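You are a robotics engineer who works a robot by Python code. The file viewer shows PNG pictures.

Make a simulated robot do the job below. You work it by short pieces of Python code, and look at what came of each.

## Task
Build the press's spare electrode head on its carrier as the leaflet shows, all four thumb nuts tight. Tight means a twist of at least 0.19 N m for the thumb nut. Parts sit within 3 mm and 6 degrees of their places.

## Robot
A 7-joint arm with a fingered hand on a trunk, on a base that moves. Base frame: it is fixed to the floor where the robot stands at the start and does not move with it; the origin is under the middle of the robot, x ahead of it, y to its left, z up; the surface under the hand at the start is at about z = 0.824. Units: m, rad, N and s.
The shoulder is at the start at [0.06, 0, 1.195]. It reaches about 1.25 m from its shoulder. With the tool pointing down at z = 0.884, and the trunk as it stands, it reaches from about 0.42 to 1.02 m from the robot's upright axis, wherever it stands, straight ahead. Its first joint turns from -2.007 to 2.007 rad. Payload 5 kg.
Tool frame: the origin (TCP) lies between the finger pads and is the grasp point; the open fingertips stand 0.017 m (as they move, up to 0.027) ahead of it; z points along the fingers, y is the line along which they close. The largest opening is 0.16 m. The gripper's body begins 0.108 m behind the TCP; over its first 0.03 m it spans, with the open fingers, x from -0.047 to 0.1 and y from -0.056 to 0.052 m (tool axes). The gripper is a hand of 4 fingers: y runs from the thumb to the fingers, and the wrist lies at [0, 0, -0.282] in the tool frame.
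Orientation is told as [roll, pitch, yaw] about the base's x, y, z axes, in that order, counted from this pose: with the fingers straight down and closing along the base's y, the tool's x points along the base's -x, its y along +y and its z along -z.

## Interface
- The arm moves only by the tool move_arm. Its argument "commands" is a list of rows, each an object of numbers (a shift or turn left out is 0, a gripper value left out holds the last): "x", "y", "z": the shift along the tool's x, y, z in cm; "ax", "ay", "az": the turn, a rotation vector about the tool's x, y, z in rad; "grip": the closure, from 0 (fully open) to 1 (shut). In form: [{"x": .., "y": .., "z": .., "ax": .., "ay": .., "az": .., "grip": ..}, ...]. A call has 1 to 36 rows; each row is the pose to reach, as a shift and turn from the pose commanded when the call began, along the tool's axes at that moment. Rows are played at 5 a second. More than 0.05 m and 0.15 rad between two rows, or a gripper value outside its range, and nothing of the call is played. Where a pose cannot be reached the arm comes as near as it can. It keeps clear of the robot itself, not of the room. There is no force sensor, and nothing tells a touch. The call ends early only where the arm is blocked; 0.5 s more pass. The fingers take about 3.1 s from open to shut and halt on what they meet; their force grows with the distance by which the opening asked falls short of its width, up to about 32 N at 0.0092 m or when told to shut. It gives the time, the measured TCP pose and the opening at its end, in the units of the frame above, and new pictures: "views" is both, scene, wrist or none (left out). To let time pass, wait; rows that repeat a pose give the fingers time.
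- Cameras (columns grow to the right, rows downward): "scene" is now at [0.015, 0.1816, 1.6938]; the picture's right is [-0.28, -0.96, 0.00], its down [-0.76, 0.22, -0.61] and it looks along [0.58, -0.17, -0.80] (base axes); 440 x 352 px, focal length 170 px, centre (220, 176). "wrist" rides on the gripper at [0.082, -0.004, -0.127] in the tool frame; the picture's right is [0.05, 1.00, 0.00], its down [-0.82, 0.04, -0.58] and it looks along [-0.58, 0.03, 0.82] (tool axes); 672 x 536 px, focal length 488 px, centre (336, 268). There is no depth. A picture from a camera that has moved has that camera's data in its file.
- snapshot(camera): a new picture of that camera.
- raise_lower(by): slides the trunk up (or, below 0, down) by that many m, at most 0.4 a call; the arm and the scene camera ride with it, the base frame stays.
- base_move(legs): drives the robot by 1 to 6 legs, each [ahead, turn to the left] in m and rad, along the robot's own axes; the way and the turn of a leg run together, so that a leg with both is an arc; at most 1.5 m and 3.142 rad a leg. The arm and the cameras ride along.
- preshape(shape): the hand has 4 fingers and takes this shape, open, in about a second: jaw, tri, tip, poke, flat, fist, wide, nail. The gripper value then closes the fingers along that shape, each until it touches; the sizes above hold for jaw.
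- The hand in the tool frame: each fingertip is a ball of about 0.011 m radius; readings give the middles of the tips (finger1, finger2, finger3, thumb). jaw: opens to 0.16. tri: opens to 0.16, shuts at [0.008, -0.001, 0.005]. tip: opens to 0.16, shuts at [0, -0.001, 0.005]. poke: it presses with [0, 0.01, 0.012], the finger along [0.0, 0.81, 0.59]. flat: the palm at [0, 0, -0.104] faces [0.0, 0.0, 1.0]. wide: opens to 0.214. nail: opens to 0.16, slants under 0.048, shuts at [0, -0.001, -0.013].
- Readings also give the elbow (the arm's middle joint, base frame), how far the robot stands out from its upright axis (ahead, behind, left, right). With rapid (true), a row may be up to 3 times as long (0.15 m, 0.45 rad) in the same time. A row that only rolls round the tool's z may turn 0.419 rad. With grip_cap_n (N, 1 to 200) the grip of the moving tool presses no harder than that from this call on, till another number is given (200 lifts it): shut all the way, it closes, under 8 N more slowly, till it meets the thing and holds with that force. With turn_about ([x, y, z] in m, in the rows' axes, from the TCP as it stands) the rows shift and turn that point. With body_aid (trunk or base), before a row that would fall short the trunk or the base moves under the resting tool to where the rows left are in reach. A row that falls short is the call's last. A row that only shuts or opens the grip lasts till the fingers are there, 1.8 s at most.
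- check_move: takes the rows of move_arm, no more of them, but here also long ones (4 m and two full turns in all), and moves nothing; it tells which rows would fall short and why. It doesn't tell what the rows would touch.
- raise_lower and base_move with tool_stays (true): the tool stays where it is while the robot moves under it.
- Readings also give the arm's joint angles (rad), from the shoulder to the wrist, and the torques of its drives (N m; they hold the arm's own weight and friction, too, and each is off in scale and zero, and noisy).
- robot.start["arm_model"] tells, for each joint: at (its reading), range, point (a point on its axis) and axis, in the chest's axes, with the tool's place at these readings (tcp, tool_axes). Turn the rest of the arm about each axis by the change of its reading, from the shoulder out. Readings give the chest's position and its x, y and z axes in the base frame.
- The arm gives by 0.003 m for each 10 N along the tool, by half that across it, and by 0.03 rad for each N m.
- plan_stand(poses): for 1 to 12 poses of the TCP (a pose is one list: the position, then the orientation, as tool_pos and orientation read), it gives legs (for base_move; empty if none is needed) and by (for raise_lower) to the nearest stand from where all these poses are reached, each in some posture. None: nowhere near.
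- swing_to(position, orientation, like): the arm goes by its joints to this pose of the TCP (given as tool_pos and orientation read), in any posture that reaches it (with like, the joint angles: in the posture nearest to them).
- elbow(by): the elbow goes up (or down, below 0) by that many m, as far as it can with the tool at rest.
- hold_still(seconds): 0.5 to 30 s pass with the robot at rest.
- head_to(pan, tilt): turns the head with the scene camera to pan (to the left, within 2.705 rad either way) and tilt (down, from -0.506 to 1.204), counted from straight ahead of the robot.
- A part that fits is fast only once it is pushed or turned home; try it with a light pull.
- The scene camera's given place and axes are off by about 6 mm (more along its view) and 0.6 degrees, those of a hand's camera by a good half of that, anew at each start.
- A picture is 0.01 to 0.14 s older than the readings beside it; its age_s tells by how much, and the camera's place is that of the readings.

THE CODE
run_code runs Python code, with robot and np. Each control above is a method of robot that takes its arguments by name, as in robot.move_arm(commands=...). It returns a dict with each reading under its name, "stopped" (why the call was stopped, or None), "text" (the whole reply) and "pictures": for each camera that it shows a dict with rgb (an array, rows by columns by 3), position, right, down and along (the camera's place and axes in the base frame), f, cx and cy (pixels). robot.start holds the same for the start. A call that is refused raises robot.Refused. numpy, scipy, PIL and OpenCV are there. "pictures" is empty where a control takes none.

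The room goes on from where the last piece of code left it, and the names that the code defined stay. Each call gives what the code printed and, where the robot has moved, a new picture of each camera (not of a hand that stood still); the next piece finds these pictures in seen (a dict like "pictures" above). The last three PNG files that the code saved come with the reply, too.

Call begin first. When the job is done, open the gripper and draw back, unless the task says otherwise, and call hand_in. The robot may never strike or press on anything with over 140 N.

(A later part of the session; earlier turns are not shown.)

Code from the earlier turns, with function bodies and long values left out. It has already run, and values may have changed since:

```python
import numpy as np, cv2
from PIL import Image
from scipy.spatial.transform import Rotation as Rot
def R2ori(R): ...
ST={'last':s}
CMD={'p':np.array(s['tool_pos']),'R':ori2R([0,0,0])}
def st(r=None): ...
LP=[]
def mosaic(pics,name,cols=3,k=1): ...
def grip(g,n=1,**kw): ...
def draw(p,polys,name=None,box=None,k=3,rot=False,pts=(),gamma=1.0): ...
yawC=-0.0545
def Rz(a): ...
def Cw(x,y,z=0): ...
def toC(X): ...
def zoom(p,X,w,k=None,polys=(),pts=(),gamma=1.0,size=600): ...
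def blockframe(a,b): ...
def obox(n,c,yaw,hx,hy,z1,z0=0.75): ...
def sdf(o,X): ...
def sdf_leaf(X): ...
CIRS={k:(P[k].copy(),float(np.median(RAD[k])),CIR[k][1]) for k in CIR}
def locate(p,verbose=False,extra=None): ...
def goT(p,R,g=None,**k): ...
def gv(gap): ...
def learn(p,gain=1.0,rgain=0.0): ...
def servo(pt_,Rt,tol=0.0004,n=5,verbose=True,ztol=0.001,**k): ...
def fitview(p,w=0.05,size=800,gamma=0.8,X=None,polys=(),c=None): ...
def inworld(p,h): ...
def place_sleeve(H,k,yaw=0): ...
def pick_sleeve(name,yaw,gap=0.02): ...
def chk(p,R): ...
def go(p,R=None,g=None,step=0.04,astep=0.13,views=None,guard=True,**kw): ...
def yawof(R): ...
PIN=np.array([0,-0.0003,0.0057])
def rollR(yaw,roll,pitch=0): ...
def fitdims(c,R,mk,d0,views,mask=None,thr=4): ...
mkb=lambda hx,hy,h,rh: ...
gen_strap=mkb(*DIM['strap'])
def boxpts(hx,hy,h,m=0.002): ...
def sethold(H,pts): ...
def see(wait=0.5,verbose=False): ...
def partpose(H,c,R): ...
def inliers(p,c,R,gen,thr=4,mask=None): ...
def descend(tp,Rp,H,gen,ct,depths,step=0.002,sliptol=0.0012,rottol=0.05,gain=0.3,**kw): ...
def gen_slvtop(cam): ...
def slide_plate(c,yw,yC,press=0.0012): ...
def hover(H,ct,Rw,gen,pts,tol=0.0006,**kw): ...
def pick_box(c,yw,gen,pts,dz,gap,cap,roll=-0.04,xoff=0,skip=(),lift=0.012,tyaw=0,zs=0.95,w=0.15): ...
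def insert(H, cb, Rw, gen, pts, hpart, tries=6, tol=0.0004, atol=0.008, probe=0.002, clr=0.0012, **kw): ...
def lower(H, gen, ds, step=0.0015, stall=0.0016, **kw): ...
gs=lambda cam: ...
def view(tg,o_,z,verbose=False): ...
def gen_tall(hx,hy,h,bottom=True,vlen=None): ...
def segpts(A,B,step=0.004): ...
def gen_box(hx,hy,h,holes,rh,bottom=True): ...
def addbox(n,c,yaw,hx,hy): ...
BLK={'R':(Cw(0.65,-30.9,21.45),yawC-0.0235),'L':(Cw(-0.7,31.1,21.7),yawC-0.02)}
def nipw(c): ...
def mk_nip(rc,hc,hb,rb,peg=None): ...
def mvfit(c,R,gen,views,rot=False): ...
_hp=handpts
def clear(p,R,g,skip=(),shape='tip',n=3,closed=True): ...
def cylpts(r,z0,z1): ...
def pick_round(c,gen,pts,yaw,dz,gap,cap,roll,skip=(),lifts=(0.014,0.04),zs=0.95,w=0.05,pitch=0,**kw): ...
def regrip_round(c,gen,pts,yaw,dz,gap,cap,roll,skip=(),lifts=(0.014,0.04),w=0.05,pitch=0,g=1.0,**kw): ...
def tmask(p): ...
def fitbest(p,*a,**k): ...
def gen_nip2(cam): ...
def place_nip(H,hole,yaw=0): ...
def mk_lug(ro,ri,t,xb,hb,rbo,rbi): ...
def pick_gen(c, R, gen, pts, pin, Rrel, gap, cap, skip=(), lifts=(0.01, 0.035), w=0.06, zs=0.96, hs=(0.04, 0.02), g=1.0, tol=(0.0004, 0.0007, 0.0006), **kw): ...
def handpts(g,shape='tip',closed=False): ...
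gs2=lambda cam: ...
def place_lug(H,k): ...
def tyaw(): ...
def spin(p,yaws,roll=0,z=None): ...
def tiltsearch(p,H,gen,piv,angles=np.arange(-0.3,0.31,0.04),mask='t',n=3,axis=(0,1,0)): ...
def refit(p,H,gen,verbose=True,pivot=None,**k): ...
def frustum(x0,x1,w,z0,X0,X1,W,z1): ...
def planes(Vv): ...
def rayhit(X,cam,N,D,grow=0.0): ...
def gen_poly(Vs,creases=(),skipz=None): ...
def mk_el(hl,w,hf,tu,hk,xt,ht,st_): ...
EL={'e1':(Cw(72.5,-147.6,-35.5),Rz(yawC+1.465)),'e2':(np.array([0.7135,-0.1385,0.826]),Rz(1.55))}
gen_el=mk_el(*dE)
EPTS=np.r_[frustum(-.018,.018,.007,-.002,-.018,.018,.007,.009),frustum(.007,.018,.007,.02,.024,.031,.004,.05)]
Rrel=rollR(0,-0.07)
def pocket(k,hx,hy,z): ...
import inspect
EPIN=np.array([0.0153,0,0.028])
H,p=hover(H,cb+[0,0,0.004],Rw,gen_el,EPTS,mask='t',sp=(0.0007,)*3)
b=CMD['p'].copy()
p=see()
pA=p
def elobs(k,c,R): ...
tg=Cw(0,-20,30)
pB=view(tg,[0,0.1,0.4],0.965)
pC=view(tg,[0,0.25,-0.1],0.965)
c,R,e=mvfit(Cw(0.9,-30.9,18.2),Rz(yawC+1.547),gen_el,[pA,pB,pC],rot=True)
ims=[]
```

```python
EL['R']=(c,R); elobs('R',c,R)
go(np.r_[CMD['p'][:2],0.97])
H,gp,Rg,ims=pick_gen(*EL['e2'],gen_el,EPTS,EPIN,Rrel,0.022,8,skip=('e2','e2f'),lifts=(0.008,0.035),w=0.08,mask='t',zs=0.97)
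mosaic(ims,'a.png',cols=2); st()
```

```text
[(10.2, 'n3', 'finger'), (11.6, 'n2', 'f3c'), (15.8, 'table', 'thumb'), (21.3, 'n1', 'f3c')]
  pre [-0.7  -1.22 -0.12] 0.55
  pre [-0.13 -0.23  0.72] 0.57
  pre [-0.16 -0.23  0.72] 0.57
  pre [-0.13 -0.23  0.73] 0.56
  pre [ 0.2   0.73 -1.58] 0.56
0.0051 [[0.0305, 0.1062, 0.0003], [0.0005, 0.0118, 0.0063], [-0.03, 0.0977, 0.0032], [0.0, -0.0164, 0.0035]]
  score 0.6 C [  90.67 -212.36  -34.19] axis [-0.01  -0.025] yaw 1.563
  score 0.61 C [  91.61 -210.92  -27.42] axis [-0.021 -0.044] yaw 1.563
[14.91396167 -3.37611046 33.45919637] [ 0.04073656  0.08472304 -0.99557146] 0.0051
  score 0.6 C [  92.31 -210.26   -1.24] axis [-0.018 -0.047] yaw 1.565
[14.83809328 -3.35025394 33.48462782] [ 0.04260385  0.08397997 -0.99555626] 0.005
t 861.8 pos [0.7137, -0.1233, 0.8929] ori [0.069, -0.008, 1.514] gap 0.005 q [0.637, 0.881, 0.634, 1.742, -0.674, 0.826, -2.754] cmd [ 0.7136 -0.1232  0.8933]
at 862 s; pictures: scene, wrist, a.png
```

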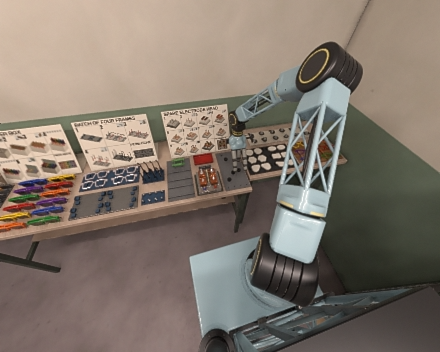

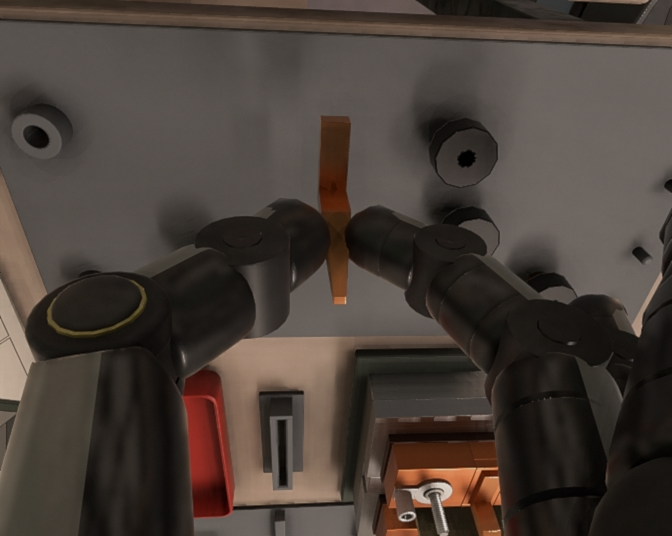

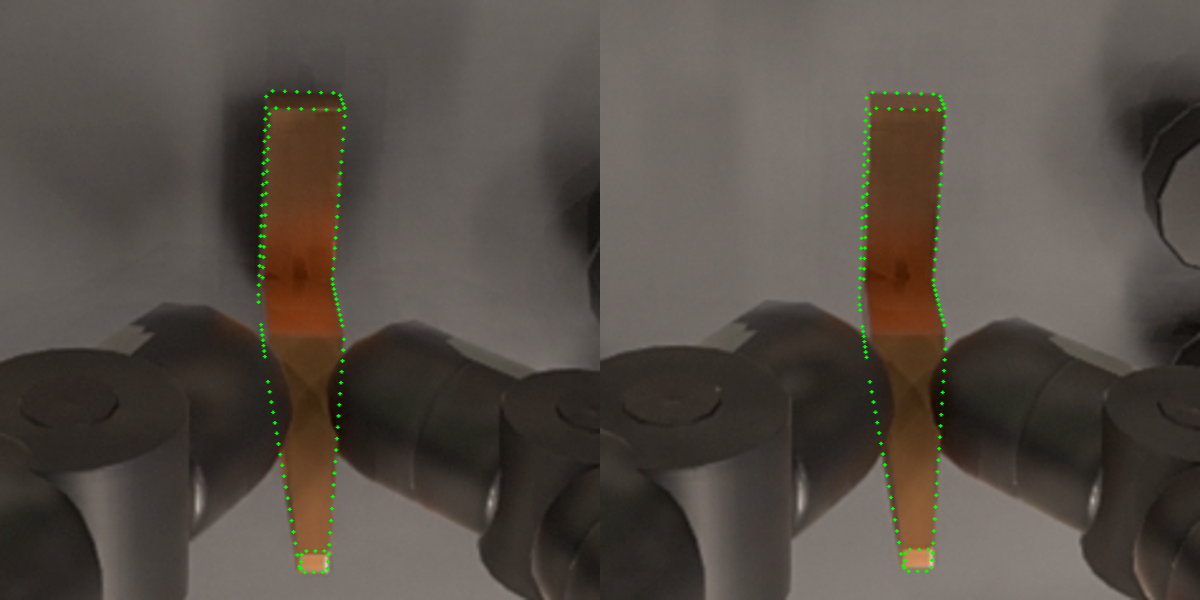

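```python
# take out the single-view tilt bias seen on the standing part (about 0.025), about the foot's visible end
piv=H[0]+H[1]@[-0.0,0,0.004]; Q=Rot.from_rotvec(H[1]@[0,0.025,0]).as_matrix(); Hb=(piv+Q@(H[0]-piv),Q@H[1]); print(Hb[0]*1000,Hb[1][:,2], inworld(ST['pic'],Hb)[1][:,2])
cb=Cw(-0.75,31.2,21.7); Rw=Rz(BLK['L'][1]-np.pi/2)
tp,Rp=partpose(Hb,cb-[0,0,0.004],Rw); print(R2ori(Rp),toC(tp)); 
for g_ in (0.0055,0.012,0.015,0.02): print(g_,clear(tp,Rp,g_,n=4))
go(np.r_[CMD['p'][:2],0.99],step=0.02)
go(np.r_[0.66,-0.03,0.99],rollR(0.0,-0.07),step=0.025,astep=0.1)
tp,Rp=partpose(Hb,cb+[0,0,0.004],Rw); goT(np.r_[tp[:2]+[0,0.004],0.99],Rp,step=0.025,astep=0.1)
goT(tp+[0,0.004,0.04],Rp,step=0.02); p=see(); learn(p,1,1); h,c,R=refit(p,H,gen_el,mask='t',sp=(0.0007,)*3); print(h[0]*1000,h[1][:,2])
mosaic([fitview(p,0.1,900,polys=[(pocket('L',0.0063,0.0168,0),(0,0,255)),(pocket('L',0.0055,0.016,-0.004),(0,255,255))])],'a.png',cols=1)
```

```text
[14.93804393 -3.3499782  33.48767286] [ 0.01761619  0.08391103 -0.99631752] [-0.01686472 -0.02188071  0.99961834]
[ 0.08402289  0.0176171  -1.6399925 ] [-0.45051992 15.66539883 51.08230402]
0.0055 [(3.0, 'bar', 'thumb'), (3.1, 'studFL', 'thumb'), (6.2, 'studBL', 'finger'), (8.1, 'elR3', 'finger')]
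0.012 [(1.4, 'studFL', 'thumb'), (2.9, 'bar', 'thumb'), (4.9, 'studBL', 'finger'), (9.8, 'elR3', 'finger')]
0.015 [(0.7, 'studFL', 'thumb'), (2.9, 'bar', 'thumb'), (4.3, 'studBL', 'finger'), (10.5, 'slvFL', 'thumb')]
0.02 [(-0.3, 'studFL', 'thumb'), (2.8, 'bar', 'thumb'), (3.5, 'studBL', 'finger'), (9.7, 'slvFL', 'thumb')]
  score 0.5 C [-2.38 35.5  63.79] axis [0.001 0.005] yaw -1.581
[14.35488429 -3.36017136 35.11423219] [ 0.02552859  0.0860171  -0.99596654]
at 872 s; pictures: scene, wrist, a.png
```

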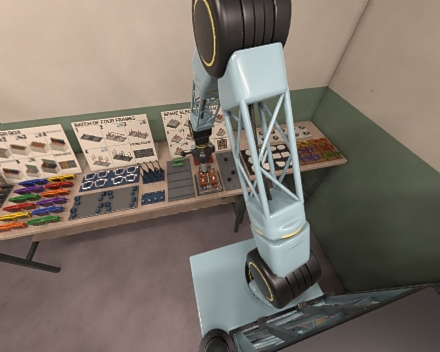

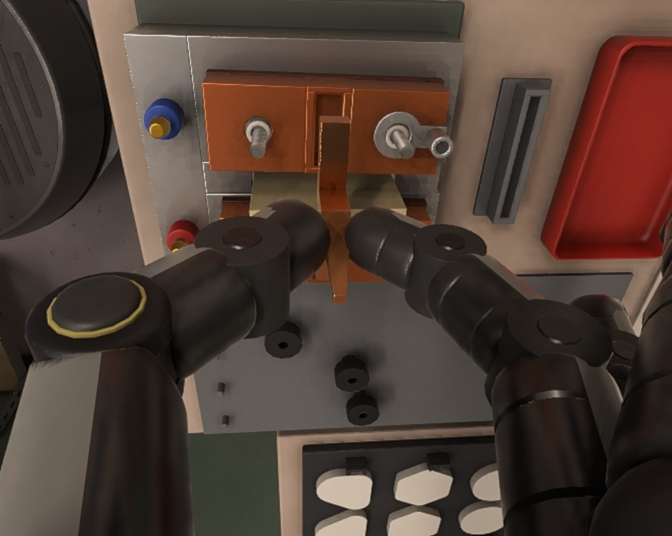

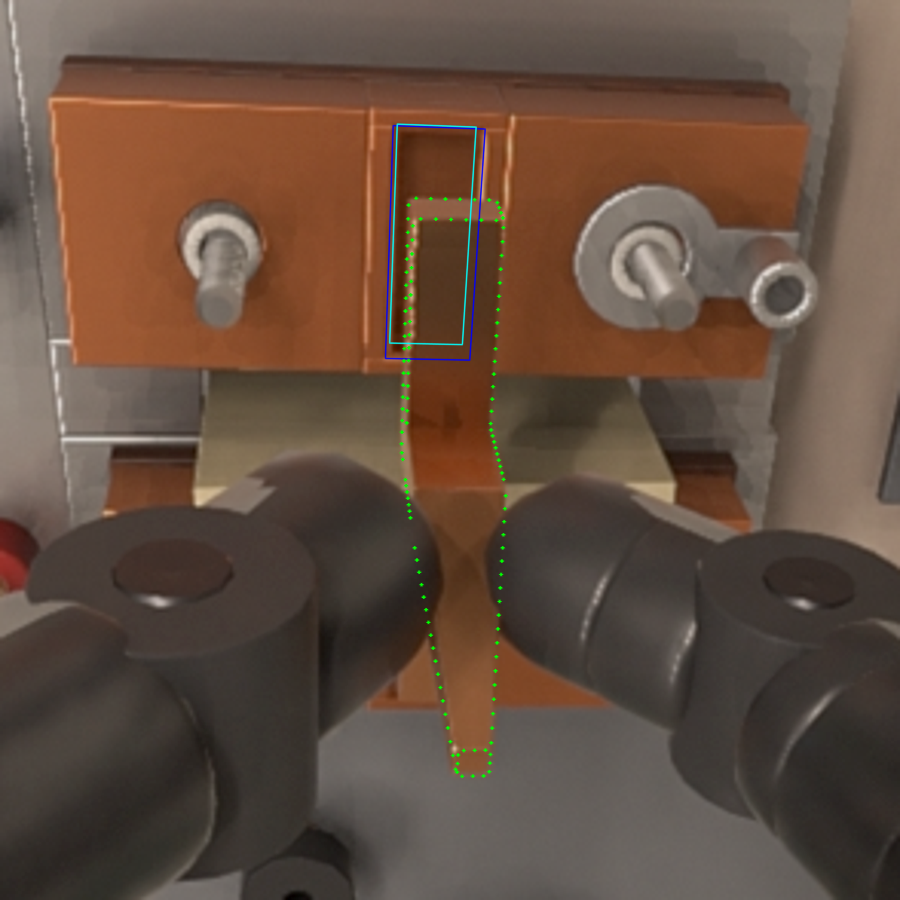

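```python
Hb=(np.array([0.0145,-0.00335,0.0346]),h[1]); sethold(Hb,EPTS)
tp,Rp=partpose(Hb,cb+[0,0,0.003],Rw)
goT(tp+[0,0.002,0.012],Rp,step=0.008); p=see(); learn(p,0.8,0.5)
p=servo(tp,Rp,tol=0.0005,step=0.003,n=5); h,c,R=refit(p,Hb,gen_el,mask='t',sp=(0.0005,)*3); print(h[0]*1000,toC(inworld(p,Hb)[0]))
mosaic([fitview(p,0.08,900,polys=[(pocket('L',0.0063,0.0168,0),(0,0,255)),(pocket('L',0.0055,0.016,-0.004),(0,255,255))]),zoom(p,p['fit'][0]+[0,0,0.012],0.08,size=900)[0]],'a.png',cols=2)
```

```text
servo 0 [ 0.05 -0.74  0.08] [2.7 2.2 0.8] sd [0.05 0.06 0.09]
 servo 1 [ 0.23 -0.28 -0.23] [2.9 1.2 1.1] sd [0.06 0.09 0.09]
  score 0.52 C [-0.47 30.86 24.15] axis [0.003 0.002] yaw -1.602
[14.32219293 -3.27486611 34.96293712] [-0.56786615 31.0283013  24.51137719]
at 877 s; pictures: scene, wrist, a.png
```

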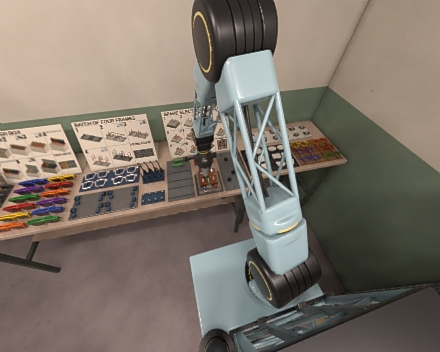

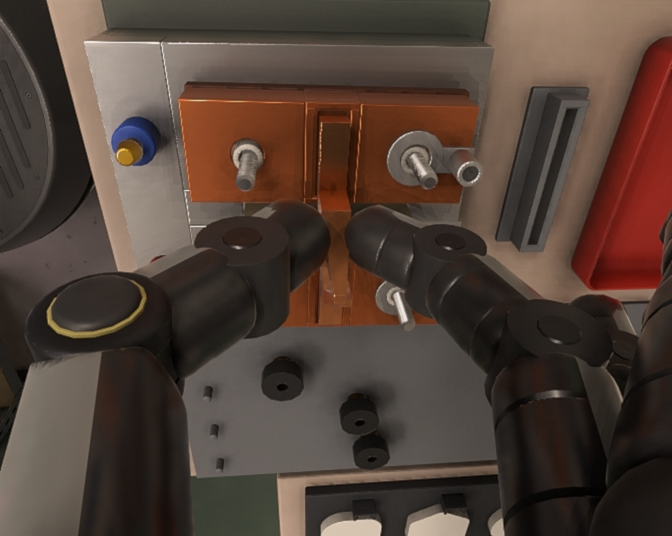

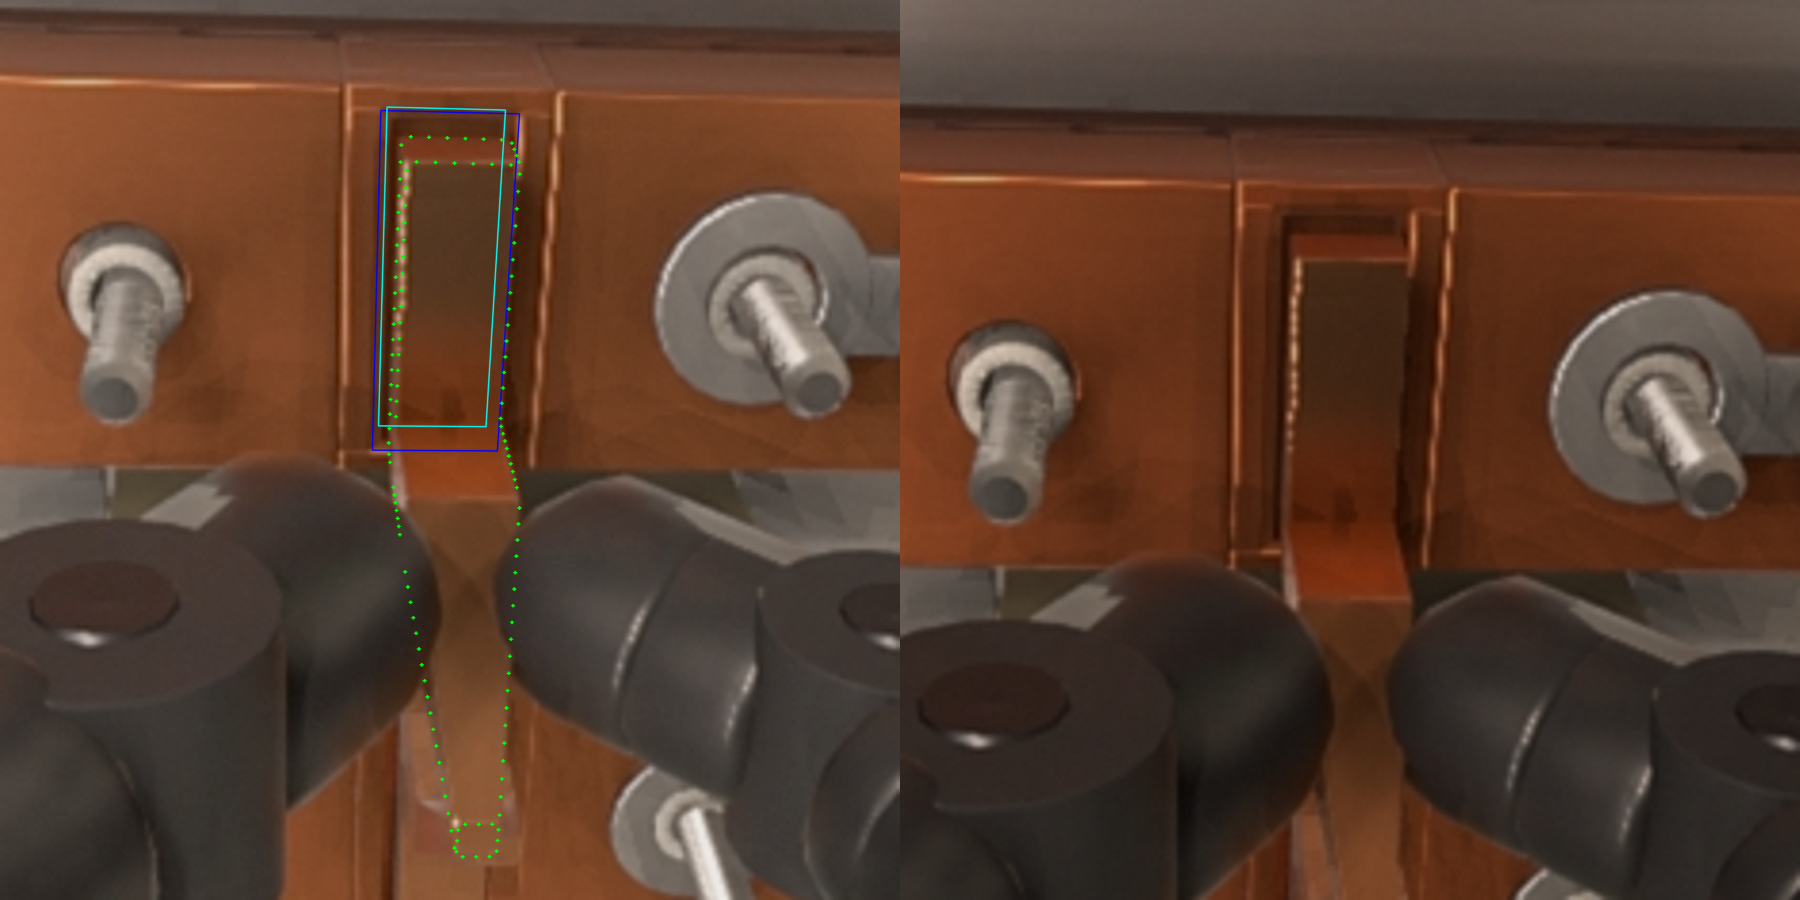

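```python
b=CMD['p'].copy(); ims=[]
for d in (0.003,0.0052,0.007):
    go(b-[0,0,d],step=0.0012); p=see(); h,c,R=refit(p,Hb,gen_el,verbose=False,mask='t',sp=(0.0005,)*3)
    print(d,'pred',toC(inworld(p,Hb)[0]).round(2),'fit',toC(c).round(2),R[:2,2].round(3),round(yawof(R)-yawC,3),round(p['score'],2),p['gap'])
    ims.append(fitview(p,0.08,640))
    if np.linalg.norm(h[1][:,2]-Hb[1][:,2])>0.05: break
mosaic(ims,'a.png',cols=3)
```

```text
0.003 pred [-0.3  31.39 21.95] fit [-0.2  31.19 21.49] [0.006 0.   ] -1.604 0.54 0.005
0.0052 pred [-0.4  30.68 19.31] fit [-0.28 31.06 19.75] [ 0.006 -0.033] -1.606 0.45 0.005
0.007 pred [-0.99 31.21 17.83] fit [-0.78 31.63 17.65] [ 0.003 -0.032] -1.601 0.34 0.005
at 880 s; pictures: scene, wrist, a.png
```

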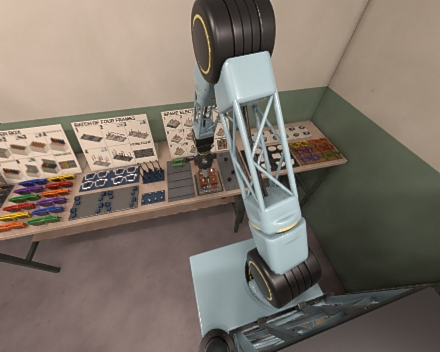

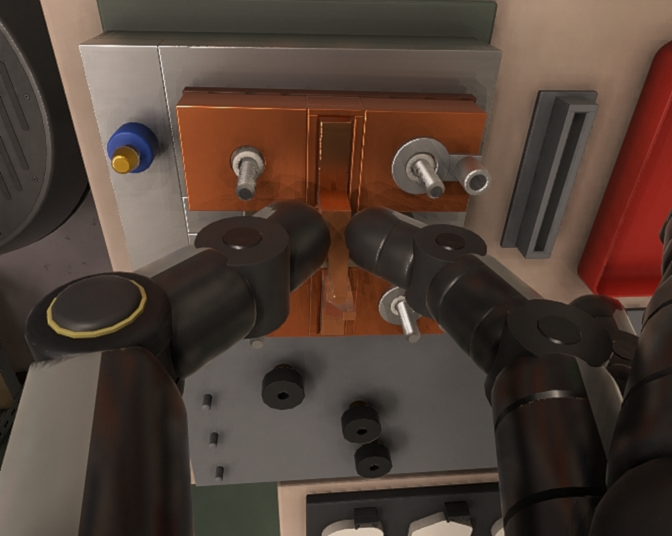

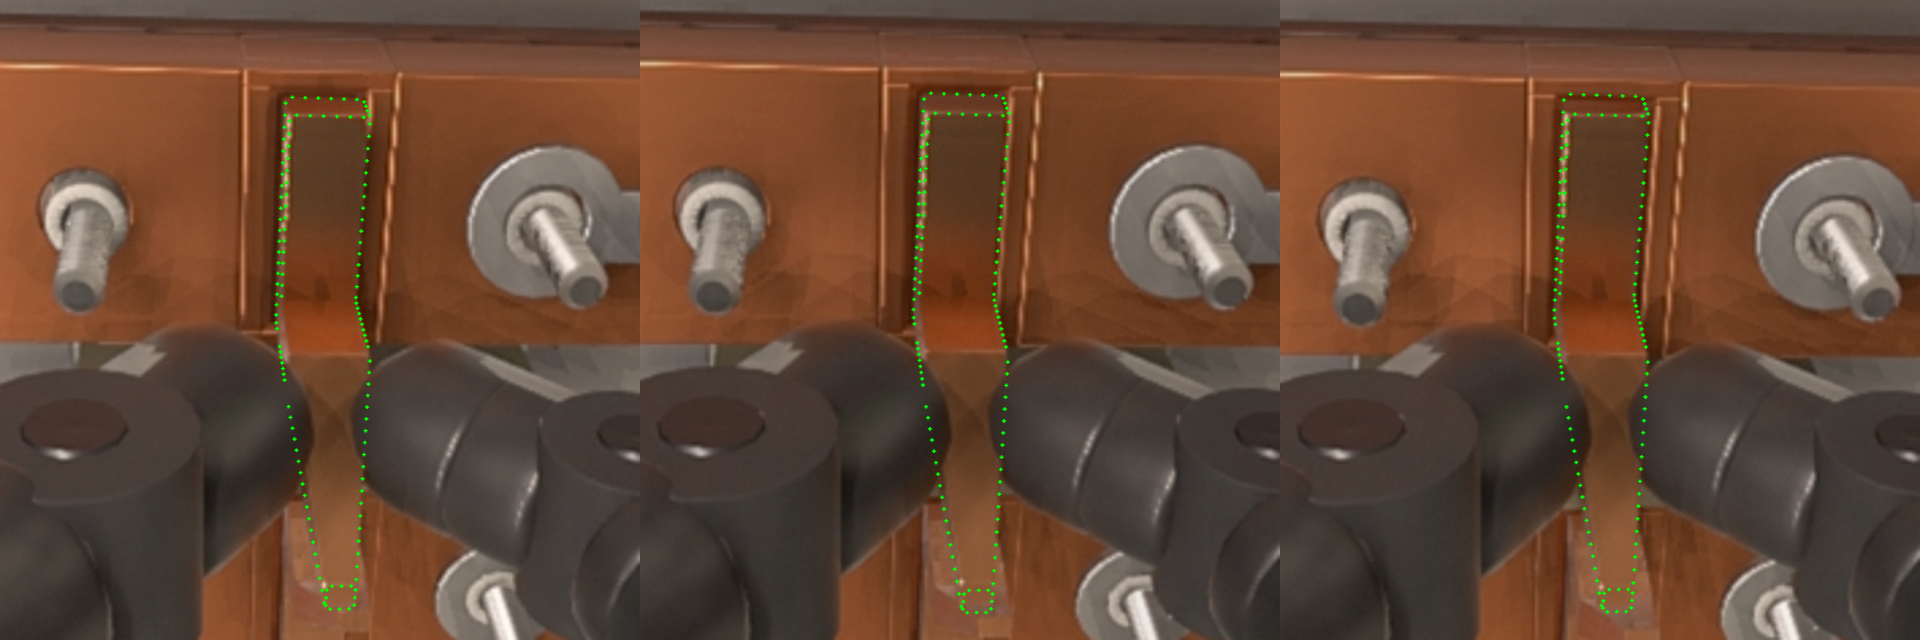

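```python
grip(gv(0.015),3); sethold(None,None); p=see(); print(p['gap'])
go(CMD['p']+[0,0,0.04],step=0.005); grip(gv(0.11),1); pA=see()
elobs('L',Cw(-0.8,31.2,17.8),Rw)
tg=Cw(0,10,30)
pB=view(tg,[0,0.1,-0.8],0.97)
pC=view(tg,[0,0.25,-0.05],0.97)
c,R,e=mvfit(Cw(-0.8,31.2,17.8),Rw,gen_el,[pA,pB,pC],rot=True); print(toC(c),yawof(R)-yawC,e); EL['L']=(c,R); elobs('L',c,R)
c2,R2,e=mvfit(*EL['R'],gen_el,[pB,pC],rot=True); print(toC(c2),yawof(R2)-yawC,e)
ims=[]
for q in (pA,pB,pC): q['fit']=(c,R,gen_el); ims.append(fitview(q,0.1,640))
mosaic(ims,'a.png',cols=3)
```

```text
0.0148
[-0.95602065 31.06384725 17.27421455] -1.586658927286358 0.4160833696325453
[  0.88483295 -30.45355677  17.1848546 ] 1.5388971087581838 0.3824401875684178
at 892 s; pictures: scene, wrist, a.png
```

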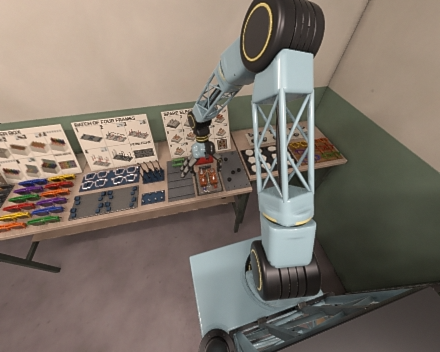

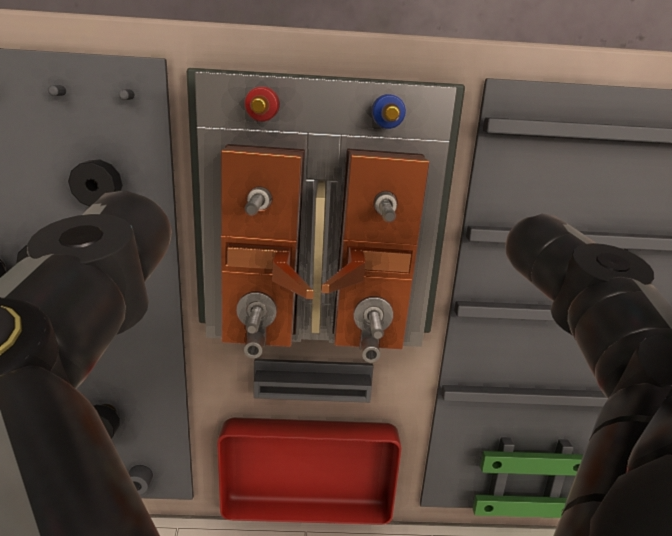

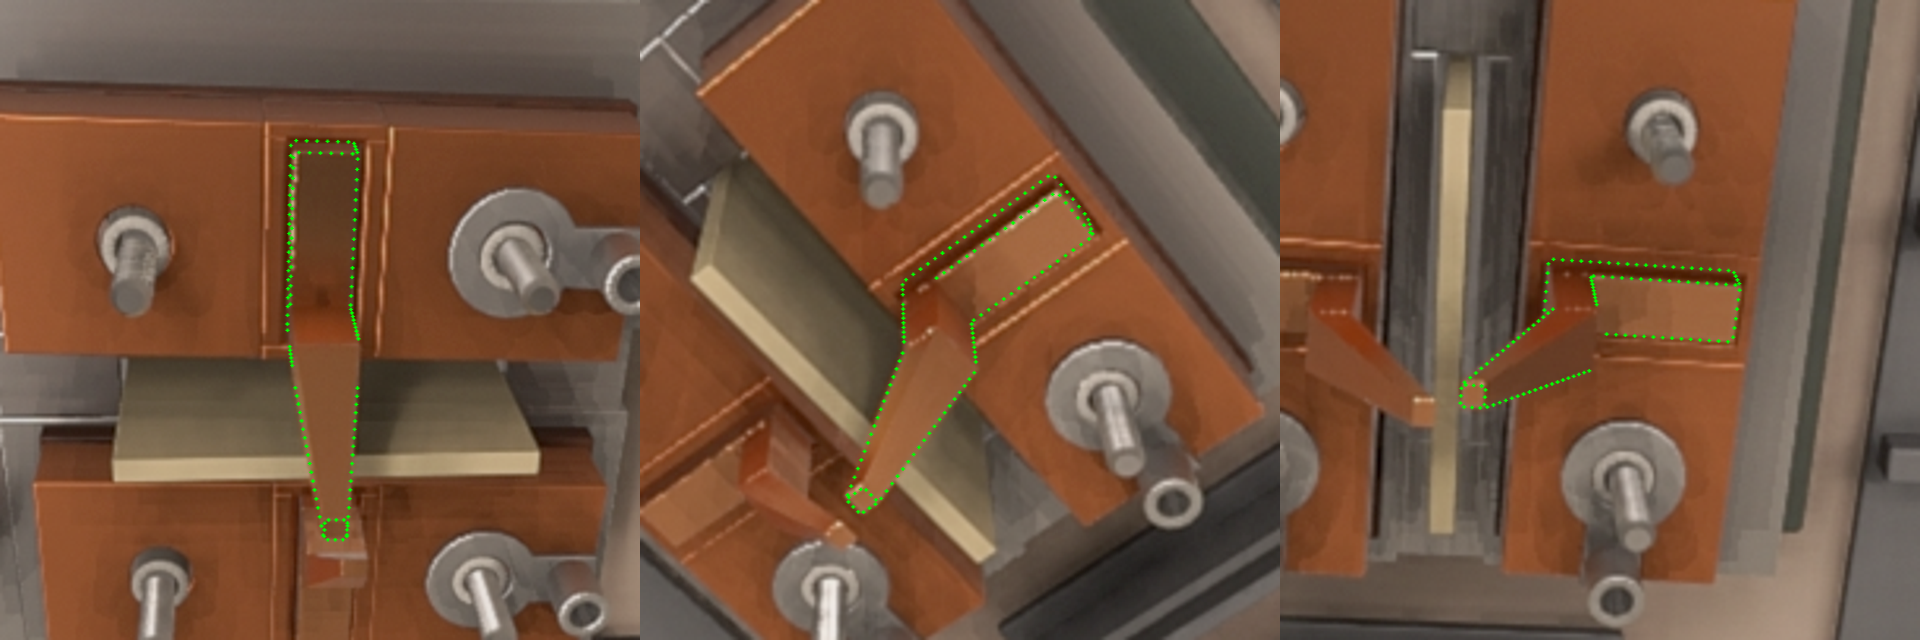

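```python
import time
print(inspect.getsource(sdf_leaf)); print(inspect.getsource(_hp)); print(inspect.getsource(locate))
print(type(LP), {k:type(v) for k,v in LP.items()} if isinstance(LP,dict) else len(LP))
g1,y1=blockframe('g1R','g1L'); g2,y2=blockframe('g2R','g2L')
pS=view((g1+g2)/2,[0,0.3,-0.05],0.975)
Image.fromarray(zoom(pS,(g1+g2)/2,0.13,size=1200)[0]).save('a.png')
```

```text
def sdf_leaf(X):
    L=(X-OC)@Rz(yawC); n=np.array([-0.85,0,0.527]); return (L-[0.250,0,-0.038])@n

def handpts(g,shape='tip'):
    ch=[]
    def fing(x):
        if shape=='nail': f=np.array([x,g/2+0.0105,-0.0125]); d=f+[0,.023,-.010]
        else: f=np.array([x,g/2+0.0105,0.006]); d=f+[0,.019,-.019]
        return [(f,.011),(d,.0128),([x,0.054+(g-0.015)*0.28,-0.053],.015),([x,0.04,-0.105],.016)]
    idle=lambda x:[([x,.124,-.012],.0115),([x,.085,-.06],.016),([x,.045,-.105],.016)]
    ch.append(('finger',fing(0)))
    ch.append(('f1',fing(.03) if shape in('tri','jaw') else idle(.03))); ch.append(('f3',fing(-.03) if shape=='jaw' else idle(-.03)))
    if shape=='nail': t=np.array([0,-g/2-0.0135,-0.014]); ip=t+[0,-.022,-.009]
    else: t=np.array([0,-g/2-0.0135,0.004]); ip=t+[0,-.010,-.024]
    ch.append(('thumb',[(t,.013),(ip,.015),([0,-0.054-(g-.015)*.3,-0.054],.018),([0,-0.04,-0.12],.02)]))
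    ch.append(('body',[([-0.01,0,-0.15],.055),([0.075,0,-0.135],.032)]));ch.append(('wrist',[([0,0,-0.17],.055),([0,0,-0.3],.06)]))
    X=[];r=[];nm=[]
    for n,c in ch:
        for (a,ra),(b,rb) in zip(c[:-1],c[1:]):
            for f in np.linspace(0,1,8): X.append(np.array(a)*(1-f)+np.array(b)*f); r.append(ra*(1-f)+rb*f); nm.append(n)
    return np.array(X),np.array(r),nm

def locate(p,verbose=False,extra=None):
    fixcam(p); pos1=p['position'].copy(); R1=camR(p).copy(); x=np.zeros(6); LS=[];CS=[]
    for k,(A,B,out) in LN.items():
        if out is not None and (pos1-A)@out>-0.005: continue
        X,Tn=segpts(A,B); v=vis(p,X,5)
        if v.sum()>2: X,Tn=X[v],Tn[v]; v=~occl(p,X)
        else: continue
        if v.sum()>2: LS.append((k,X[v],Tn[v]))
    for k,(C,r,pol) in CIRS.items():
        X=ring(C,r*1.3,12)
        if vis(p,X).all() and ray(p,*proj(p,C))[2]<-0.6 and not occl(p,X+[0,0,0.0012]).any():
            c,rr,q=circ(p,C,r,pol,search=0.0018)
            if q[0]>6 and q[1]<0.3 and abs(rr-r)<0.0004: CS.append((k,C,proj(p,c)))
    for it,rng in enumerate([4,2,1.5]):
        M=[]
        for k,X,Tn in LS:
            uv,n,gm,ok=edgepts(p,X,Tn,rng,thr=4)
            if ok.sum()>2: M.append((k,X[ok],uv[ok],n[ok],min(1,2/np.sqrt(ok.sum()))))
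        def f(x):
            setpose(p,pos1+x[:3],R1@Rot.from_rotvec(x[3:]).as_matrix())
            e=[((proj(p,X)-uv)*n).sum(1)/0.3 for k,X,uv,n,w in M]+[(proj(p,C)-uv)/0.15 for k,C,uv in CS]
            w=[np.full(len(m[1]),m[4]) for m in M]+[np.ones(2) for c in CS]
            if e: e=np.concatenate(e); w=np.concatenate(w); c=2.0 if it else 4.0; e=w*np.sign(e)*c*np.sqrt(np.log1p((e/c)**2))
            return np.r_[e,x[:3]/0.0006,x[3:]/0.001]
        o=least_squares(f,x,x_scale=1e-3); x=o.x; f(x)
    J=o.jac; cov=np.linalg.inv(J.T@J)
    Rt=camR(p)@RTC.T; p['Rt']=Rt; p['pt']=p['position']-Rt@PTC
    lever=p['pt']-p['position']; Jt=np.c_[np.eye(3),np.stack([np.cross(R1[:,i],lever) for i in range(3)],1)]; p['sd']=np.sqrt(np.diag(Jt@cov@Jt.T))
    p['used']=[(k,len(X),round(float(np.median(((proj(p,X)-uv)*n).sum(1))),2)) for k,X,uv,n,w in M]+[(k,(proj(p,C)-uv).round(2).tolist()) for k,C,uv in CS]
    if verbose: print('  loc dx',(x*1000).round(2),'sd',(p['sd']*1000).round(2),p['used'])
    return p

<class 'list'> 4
at 895 s; pictures: scene, wrist, a.png
```

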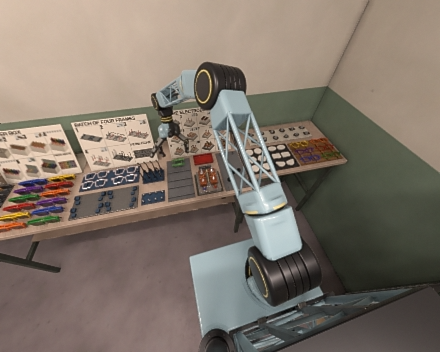

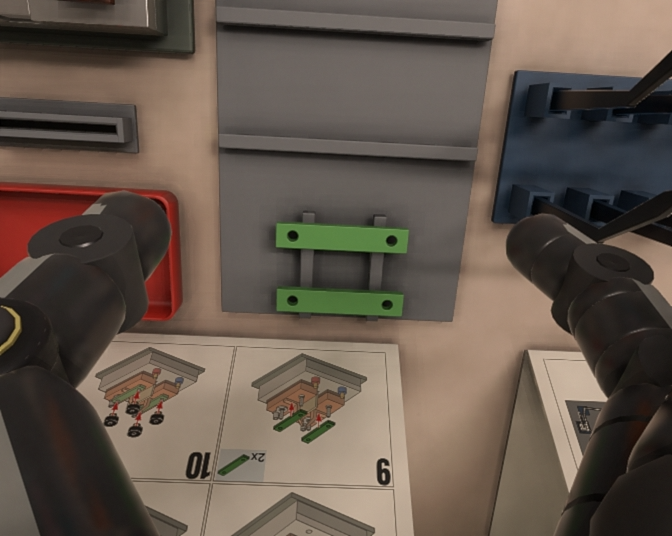

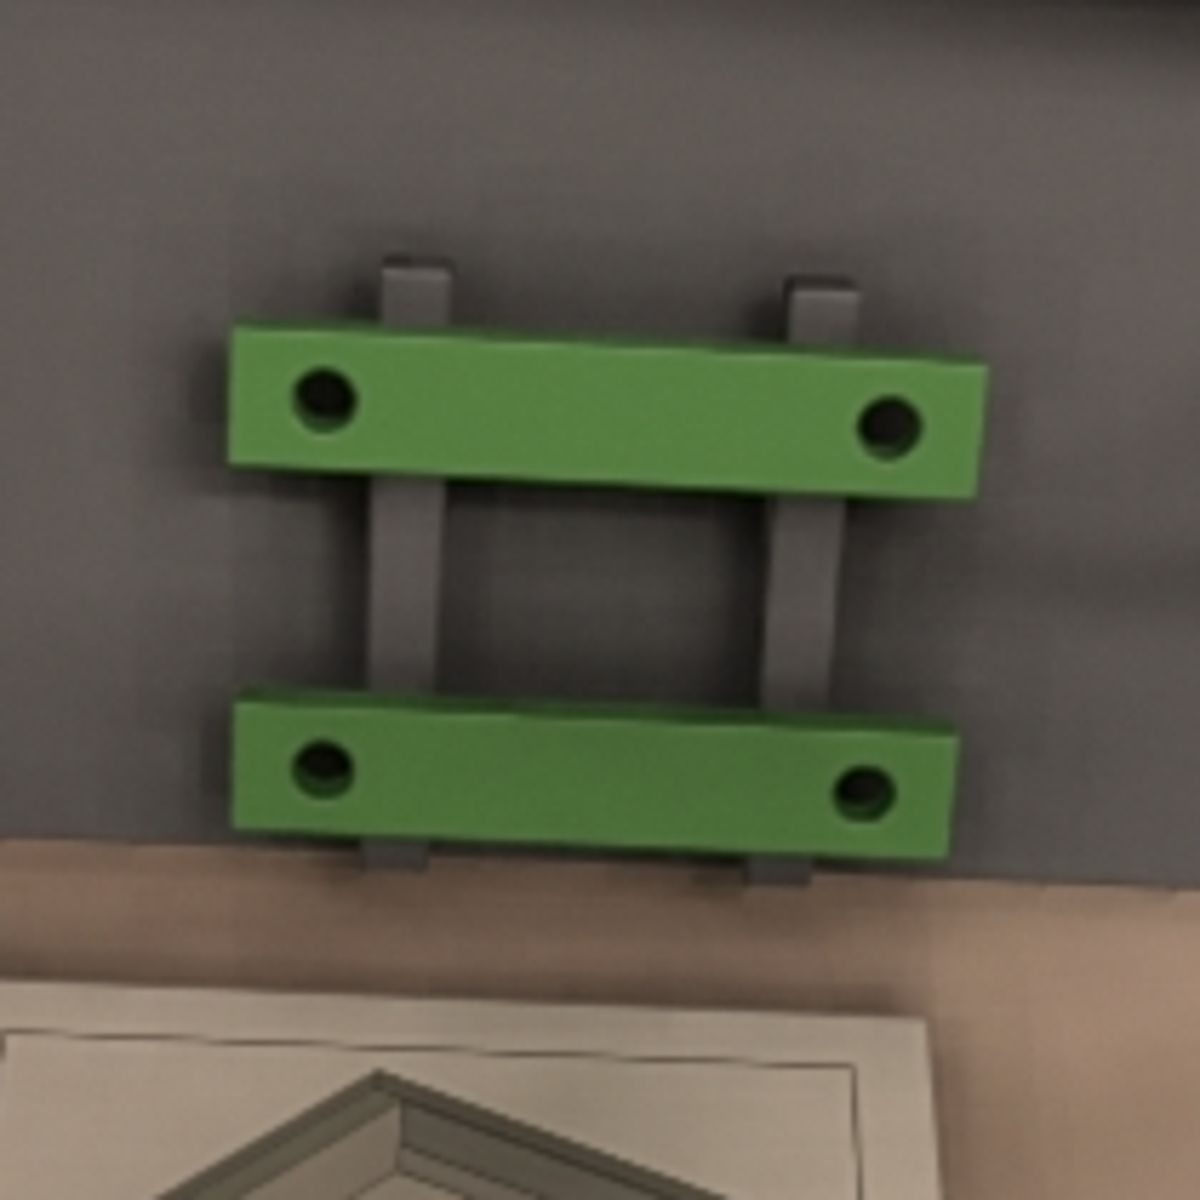

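```python
draw(pS,[],'a.png',box=(80,335,410,495),k=5,rot=True)
# strap seated: top z ~ 31; options
for nm,side,yaw,xo in [('R finger inner',-1,0,-19),('R thumb inner',-1,np.pi,-19),('L finger inner',1,np.pi,-19),('L thumb inner',1,0,-19)]:
    for zc in (29,32,36,40):
        out=[]
        for xo in (-17,-20,-24,-30,-36,20):
            Rg=rollR(yawC+yaw,-0.06); gp=Cw(xo,31*side,zc)-Rg@PIN
            out.append((xo,clear(gp,Rg,0.019,n=1)[0]))
        print(nm,zc,out)
for side in (-1,1):
  for yaw in (np.pi/2,-np.pi/2):
    for zc in (29,36,40,44):
        Rg=rollR(yawC+yaw,-0.0); gp=Cw(0,31*side,zc)-Rg@PIN
        print('long',side,round(yaw,2),zc,clear(gp,Rg,0.082,n=3))
```

```text
R finger inner 29 [(-17, (-10.6, 'bar', 'finger')), (-20, (-10.6, 'bar', 'finger')), (-24, (-10.6, 'bar', 'finger')), (-30, (-10.6, 'bar', 'finger')), (-36, (-10.0, 'bar', 'finger')), (20, (-10.6, 'bar', 'finger'))]
R finger inner 32 [(-17, (-8.1, 'bar', 'finger')), (-20, (-8.1, 'bar', 'finger')), (-24, (-8.1, 'bar', 'finger')), (-30, (-8.1, 'bar', 'finger')), (-36, (-7.9, 'bar', 'finger')), (20, (-8.1, 'bar', 'finger'))]
R finger inner 36 [(-17, (-5.6, 'bar', 'finger')), (-20, (-5.6, 'bar', 'finger')), (-24, (-5.6, 'bar', 'finger')), (-30, (-5.6, 'bar', 'finger')), (-36, (-5.5, 'bar', 'finger')), (20, (-5.6, 'bar', 'finger'))]
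R finger inner 40 [(-17, (-2.8, 'bar', 'finger')), (-20, (-2.8, 'bar', 'finger')), (-24, (-2.8, 'bar', 'finger')), (-30, (-2.8, 'bar', 'finger')), (-36, (-2.7, 'bar', 'finger')), (20, (-2.8, 'bar', 'finger'))]
R thumb inner 29 [(-17, (-12.0, 'bar', 'thumb')), (-20, (-12.0, 'bar', 'thumb')), (-24, (-12.0, 'bar', 'thumb')), (-30, (-12.0, 'bar', 'thumb')), (-36, (-11.6, 'bar', 'thumb')), (20, (-12.0, 'bar', 'thumb'))]
R thumb inner 32 [(-17, (-10.4, 'bar', 'thumb')), (-20, (-10.4, 'bar', 'thumb')), (-24, (-10.4, 'bar', 'thumb')), (-30, (-10.4, 'bar', 'thumb')), (-36, (-10.2, 'bar', 'thumb')), (20, (-10.4, 'bar', 'thumb'))]
R thumb inner 36 [(-17, (-8.4, 'bar', 'thumb')), (-20, (-8.4, 'bar', 'thumb')), (-24, (-8.4, 'bar', 'thumb')), (-30, (-8.4, 'bar', 'thumb')), (-36, (-8.2, 'bar', 'thumb')), (20, (-8.4, 'bar', 'thumb'))]
R thumb inner 40 [(-17, (-6.3, 'bar', 'thumb')), (-20, (-6.3, 'bar', 'thumb')), (-24, (-6.3, 'bar', 'thumb')), (-30, (-6.3, 'bar', 'thumb')), (-36, (-6.2, 'bar', 'thumb')), (20, (-6.3, 'bar', 'thumb'))]
L finger inner 29 [(-17, (-10.6, 'bar', 'finger')), (-20, (-10.6, 'bar', 'finger')), (-24, (-10.6, 'bar', 'finger')), (-30, (-10.6, 'bar', 'finger')), (-36, (-10.0, 'bar', 'finger')), (20, (-10.6, 'bar', 'finger'))]
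L finger inner 32 [(-17, (-8.1, 'bar', 'finger')), (-20, (-8.1, 'bar', 'finger')), (-24, (-8.1, 'bar', 'finger')), (-30, (-8.1, 'bar', 'finger')), (-36, (-7.9, 'bar', 'finger')), (20, (-8.1, 'bar', 'finger'))]
L finger inner 36 [(-17, (-5.6, 'bar', 'finger')), (-20, (-5.6, 'bar', 'finger')), (-24, (-5.6, 'bar', 'finger')), (-30, (-5.6, 'bar', 'finger')), (-36, (-5.5, 'bar', 'finger')), (20, (-5.6, 'bar', 'finger'))]
L finger inner 40 [(-17, (-2.8, 'bar', 'finger')), (-20, (-2.8, 'bar', 'finger')), (-24, (-2.8, 'bar', 'finger')), (-30, (-2.8, 'bar', 'finger')), (-36, (-2.7, 'bar', 'finger')), (20, (-2.8, 'bar', 'finger'))]
L thumb inner 29 [(-17, (-12.0, 'bar', 'thumb')), (-20, (-12.0, 'bar', 'thumb')), (-24, (-12.0, 'bar', 'thumb')), (-30, (-12.0, 'bar', 'thumb')), (-36, (-11.6, 'bar', 'thumb')), (20, (-12.0, 'bar', 'thumb'))]
L thumb inner 32 [(-17, (-10.4, 'bar', 'thumb')), (-20, (-10.4, 'bar', 'thumb')), (-24, (-10.4, 'bar', 'thumb')), (-30, (-10.4, 'bar', 'thumb')), (-36, (-10.2, 'bar', 'thumb')), (20, (-10.4, 'bar', 'thumb'))]
L thumb inner 36 [(-17, (-8.4, 'bar', 'thumb')), (-20, (-8.4, 'bar', 'thumb')), (-24, (-8.4, 'bar', 'thumb')), (-30, (-8.4, 'bar', 'thumb')), (-36, (-8.2, 'bar', 'thumb')), (20, (-8.4, 'bar', 'thumb'))]
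L thumb inner 40 [(-17, (-6.3, 'bar', 'thumb')), (-20, (-6.3, 'bar', 'thumb')), (-24, (-6.3, 'bar', 'thumb')), (-30, (-6.3, 'bar', 'thumb')), (-36, (-6.2, 'bar', 'thumb')), (20, (-6.3, 'bar', 'thumb'))]
long -1 1.57 29 [(-10.5, 'lugRb', 'thumb'), (-2.9, 'blR', 'finger'), (1.8, 'lugR', 'thumb')]
long -1 1.57 36 [(-10.2, 'lugRb', 'thumb'), (4.1, 'blR', 'finger'), (5.8, 'lugR', 'thumb')]
long -1 1.57 40 [(-7.2, 'lugRb', 'thumb'), (7.8, 'studFR', 'finger'), (8.1, 'blR', 'finger')]
long -1 1.57 44 [(-3.5, 'lugRb', 'thumb'), (7.8, 'studFR', 'finger'), (8.2, 'studBR', 'thumb')]
long -1 -1.57 29 [(-10.8, 'lugRb', 'finger'), (-2.9, 'blR', 'finger'), (0.8, 'lugR', 'finger')]
long -1 -1.57 36 [(-10.8, 'lugRb', 'finger'), (4.1, 'blR', 'finger'), (4.7, 'lugR', 'finger')]
long -1 -1.57 40 [(-7.8, 'lugRb', 'finger'), (7.7, 'lugR', 'finger'), (7.8, 'studBR', 'finger')]
long -1 -1.57 44 [(-3.8, 'lugRb', 'finger'), (7.8, 'studBR', 'finger'), (8.2, 'studFR', 'thumb')]
long 1 1.57 29 [(-10.0, 'lugLb', 'thumb'), (-3.2, 'blL', 'finger'), (2.1, 'lugL', 'thumb')]
long 1 1.57 36 [(-9.8, 'lugLb', 'thumb'), (3.8, 'blL', 'finger'), (6.0, 'lugL', 'thumb')]
long 1 1.57 40 [(-7.0, 'lugLb', 'thumb'), (7.8, 'blL', 'finger'), (7.8, 'studFL', 'finger')]
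long 1 1.57 44 [(-3.3, 'lugLb', 'thumb'), (7.8, 'studFL', 'finger'), (8.2, 'studBL', 'thumb')]
long 1 -1.57 29 [(-10.4, 'lugLb', 'finger'), (-3.1, 'blL', 'finger'), (1.1, 'lugL', 'finger')]
long 1 -1.57 36 [(-10.4, 'lugLb', 'finger'), (3.8, 'blL', 'finger'), (4.9, 'lugL', 'finger')]
long 1 -1.57 40 [(-7.7, 'lugLb', 'finger'), (7.8, 'blL', 'finger'), (7.8, 'studBL', 'finger')]
long 1 -1.57 44 [(-3.8, 'lugLb', 'finger'), (7.8, 'studBL', 'finger'), (8.2, 'studFL', 'thumb')]
at 895 s; pictures: a.png
```

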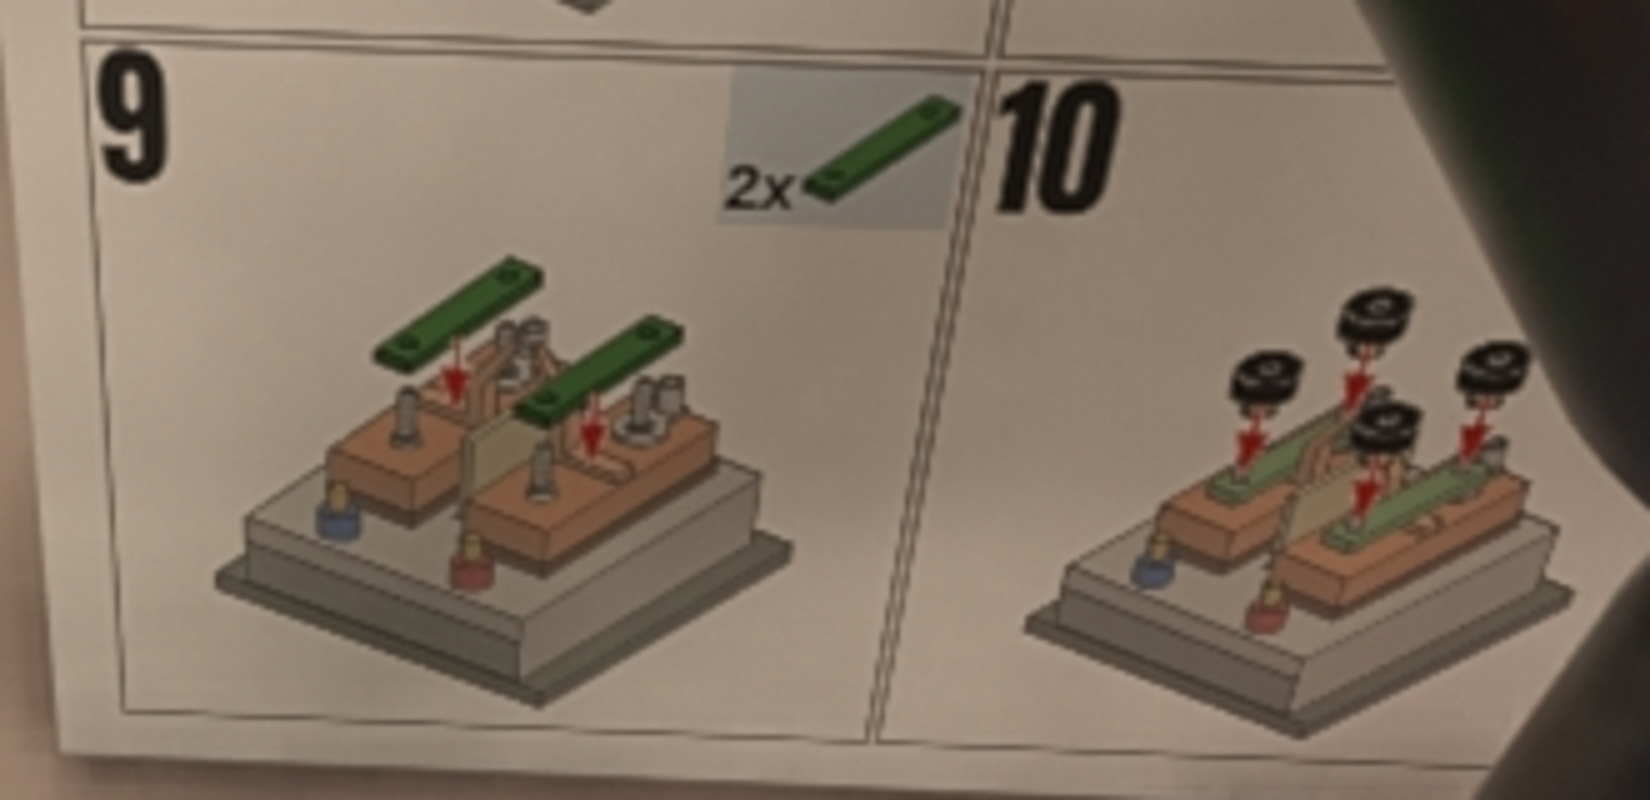

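```python
cl={n:c.cell_contents for n,c in zip(gen_strap.__code__.co_freevars,gen_strap.__closure__)}; print(cl)
SPTS=np.array([[sx*0.0405,sy*0.008,z] for sx in(-1,1) for sy in(-1,1) for z in(0,-0.006)])
c,R=fitbest(pS,g2,Rz(y2),gen_strap,sp=(0.001,0.001,0.0001),sr=(0.002,0.002,0.03),verbose=True); print(toC(g2),y2-yawC)
Rs=rollR(-np.pi/2,-0.029); SPIN=np.array([0,0,-0.0021])
Rg=Rz(y2)@Rs; gp=g2+SPIN-Rg@(PIN+[0,0.0008,0]); print(clear(gp,Rg,0.092,skip=('g2',),n=5,closed=False))
for k in ('g2R','g2L'): CIRS.pop(k,None)
H,gp,Rg,ims=pick_gen(g2,Rz(y2),gen_strap,SPTS,SPIN,Rs,0.094,8,skip=('g2',),lifts=(0.008,0.035),w=0.13,zs=0.975,g=gv(0.066),tol=(0.001,0.001,0.0006),mask='t')
mosaic(ims,'a.png',cols=2); st(); print(ST['last']['fingertips'])
```

```text
{'bottom': True, 'h': np.float64(0.005375827563614394), 'holes': [(-0.03, 0), (0.03, 0)], 'hx': np.float64(0.039910312544391424), 'hy': np.float64(0.007475068315646285), 'rh': np.float64(0.0032696161792392345)}
  score 0.82 C [211.33 167.94 -21.23] axis [-0.  0.] yaw 1.572
[211.31996741 167.92496122 -21.22696337] 1.5731455328268793
[(-0.4, 'table', 'thumb'), (12.1, 'temples', 'f1'), (15.1, 'leaflet', 'f3'), (20.0, 'tray', 'thumb'), (20.6, 'post2', 'f1')]
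[(-0.4, 'table', 'thumb'), (5.6, 'leaflet', 'f3c'), (12.1, 'temples', 'f1'), (15.4, 'tholder', 'f1c')]
  pre [-0.2   0.81  0.08] 0.66
0.0745 [[0.0299, 0.1038, 0.0008], [0.0006, 0.0461, 0.0054], [-0.0309, 0.1, 0.0023], [0.0003, -0.0521, 0.0046]]
  score 0.69 C [211.61 167.93 -21.52] axis [-0.   -0.01] yaw 1.577
  score 0.68 C [211.83 168.18 -14.13] axis [-0.002 -0.016] yaw 1.58
[-0.08088444 -0.3312217   3.94618017] [ 0.00130362  0.01449362 -0.99989411] 0.0745
  score 0.52 C [210.91 168.19  14.98] axis [-0.013  0.046] yaw 1.546
[0.48458655 0.01443444 2.89682934] [ 0.01685427  0.07437595 -0.99708784] 0.0744
t 906.9 pos [0.8552, 0.2333, 0.8802] ori [0.029, 0.001, -0.053] gap 0.0744 q [-0.093, 1.035, 0.326, 1.262, -0.326, 0.887, -1.044] cmd [0.8549 0.2342 0.8772]
[[0.0301, 0.0932, 0.0041], [0.0006, 0.0461, 0.0054], [-0.0295, 0.0943, 0.0052], [0.0003, -0.0521, 0.0046]]
at 907 s; pictures: scene, wrist, a.png
```

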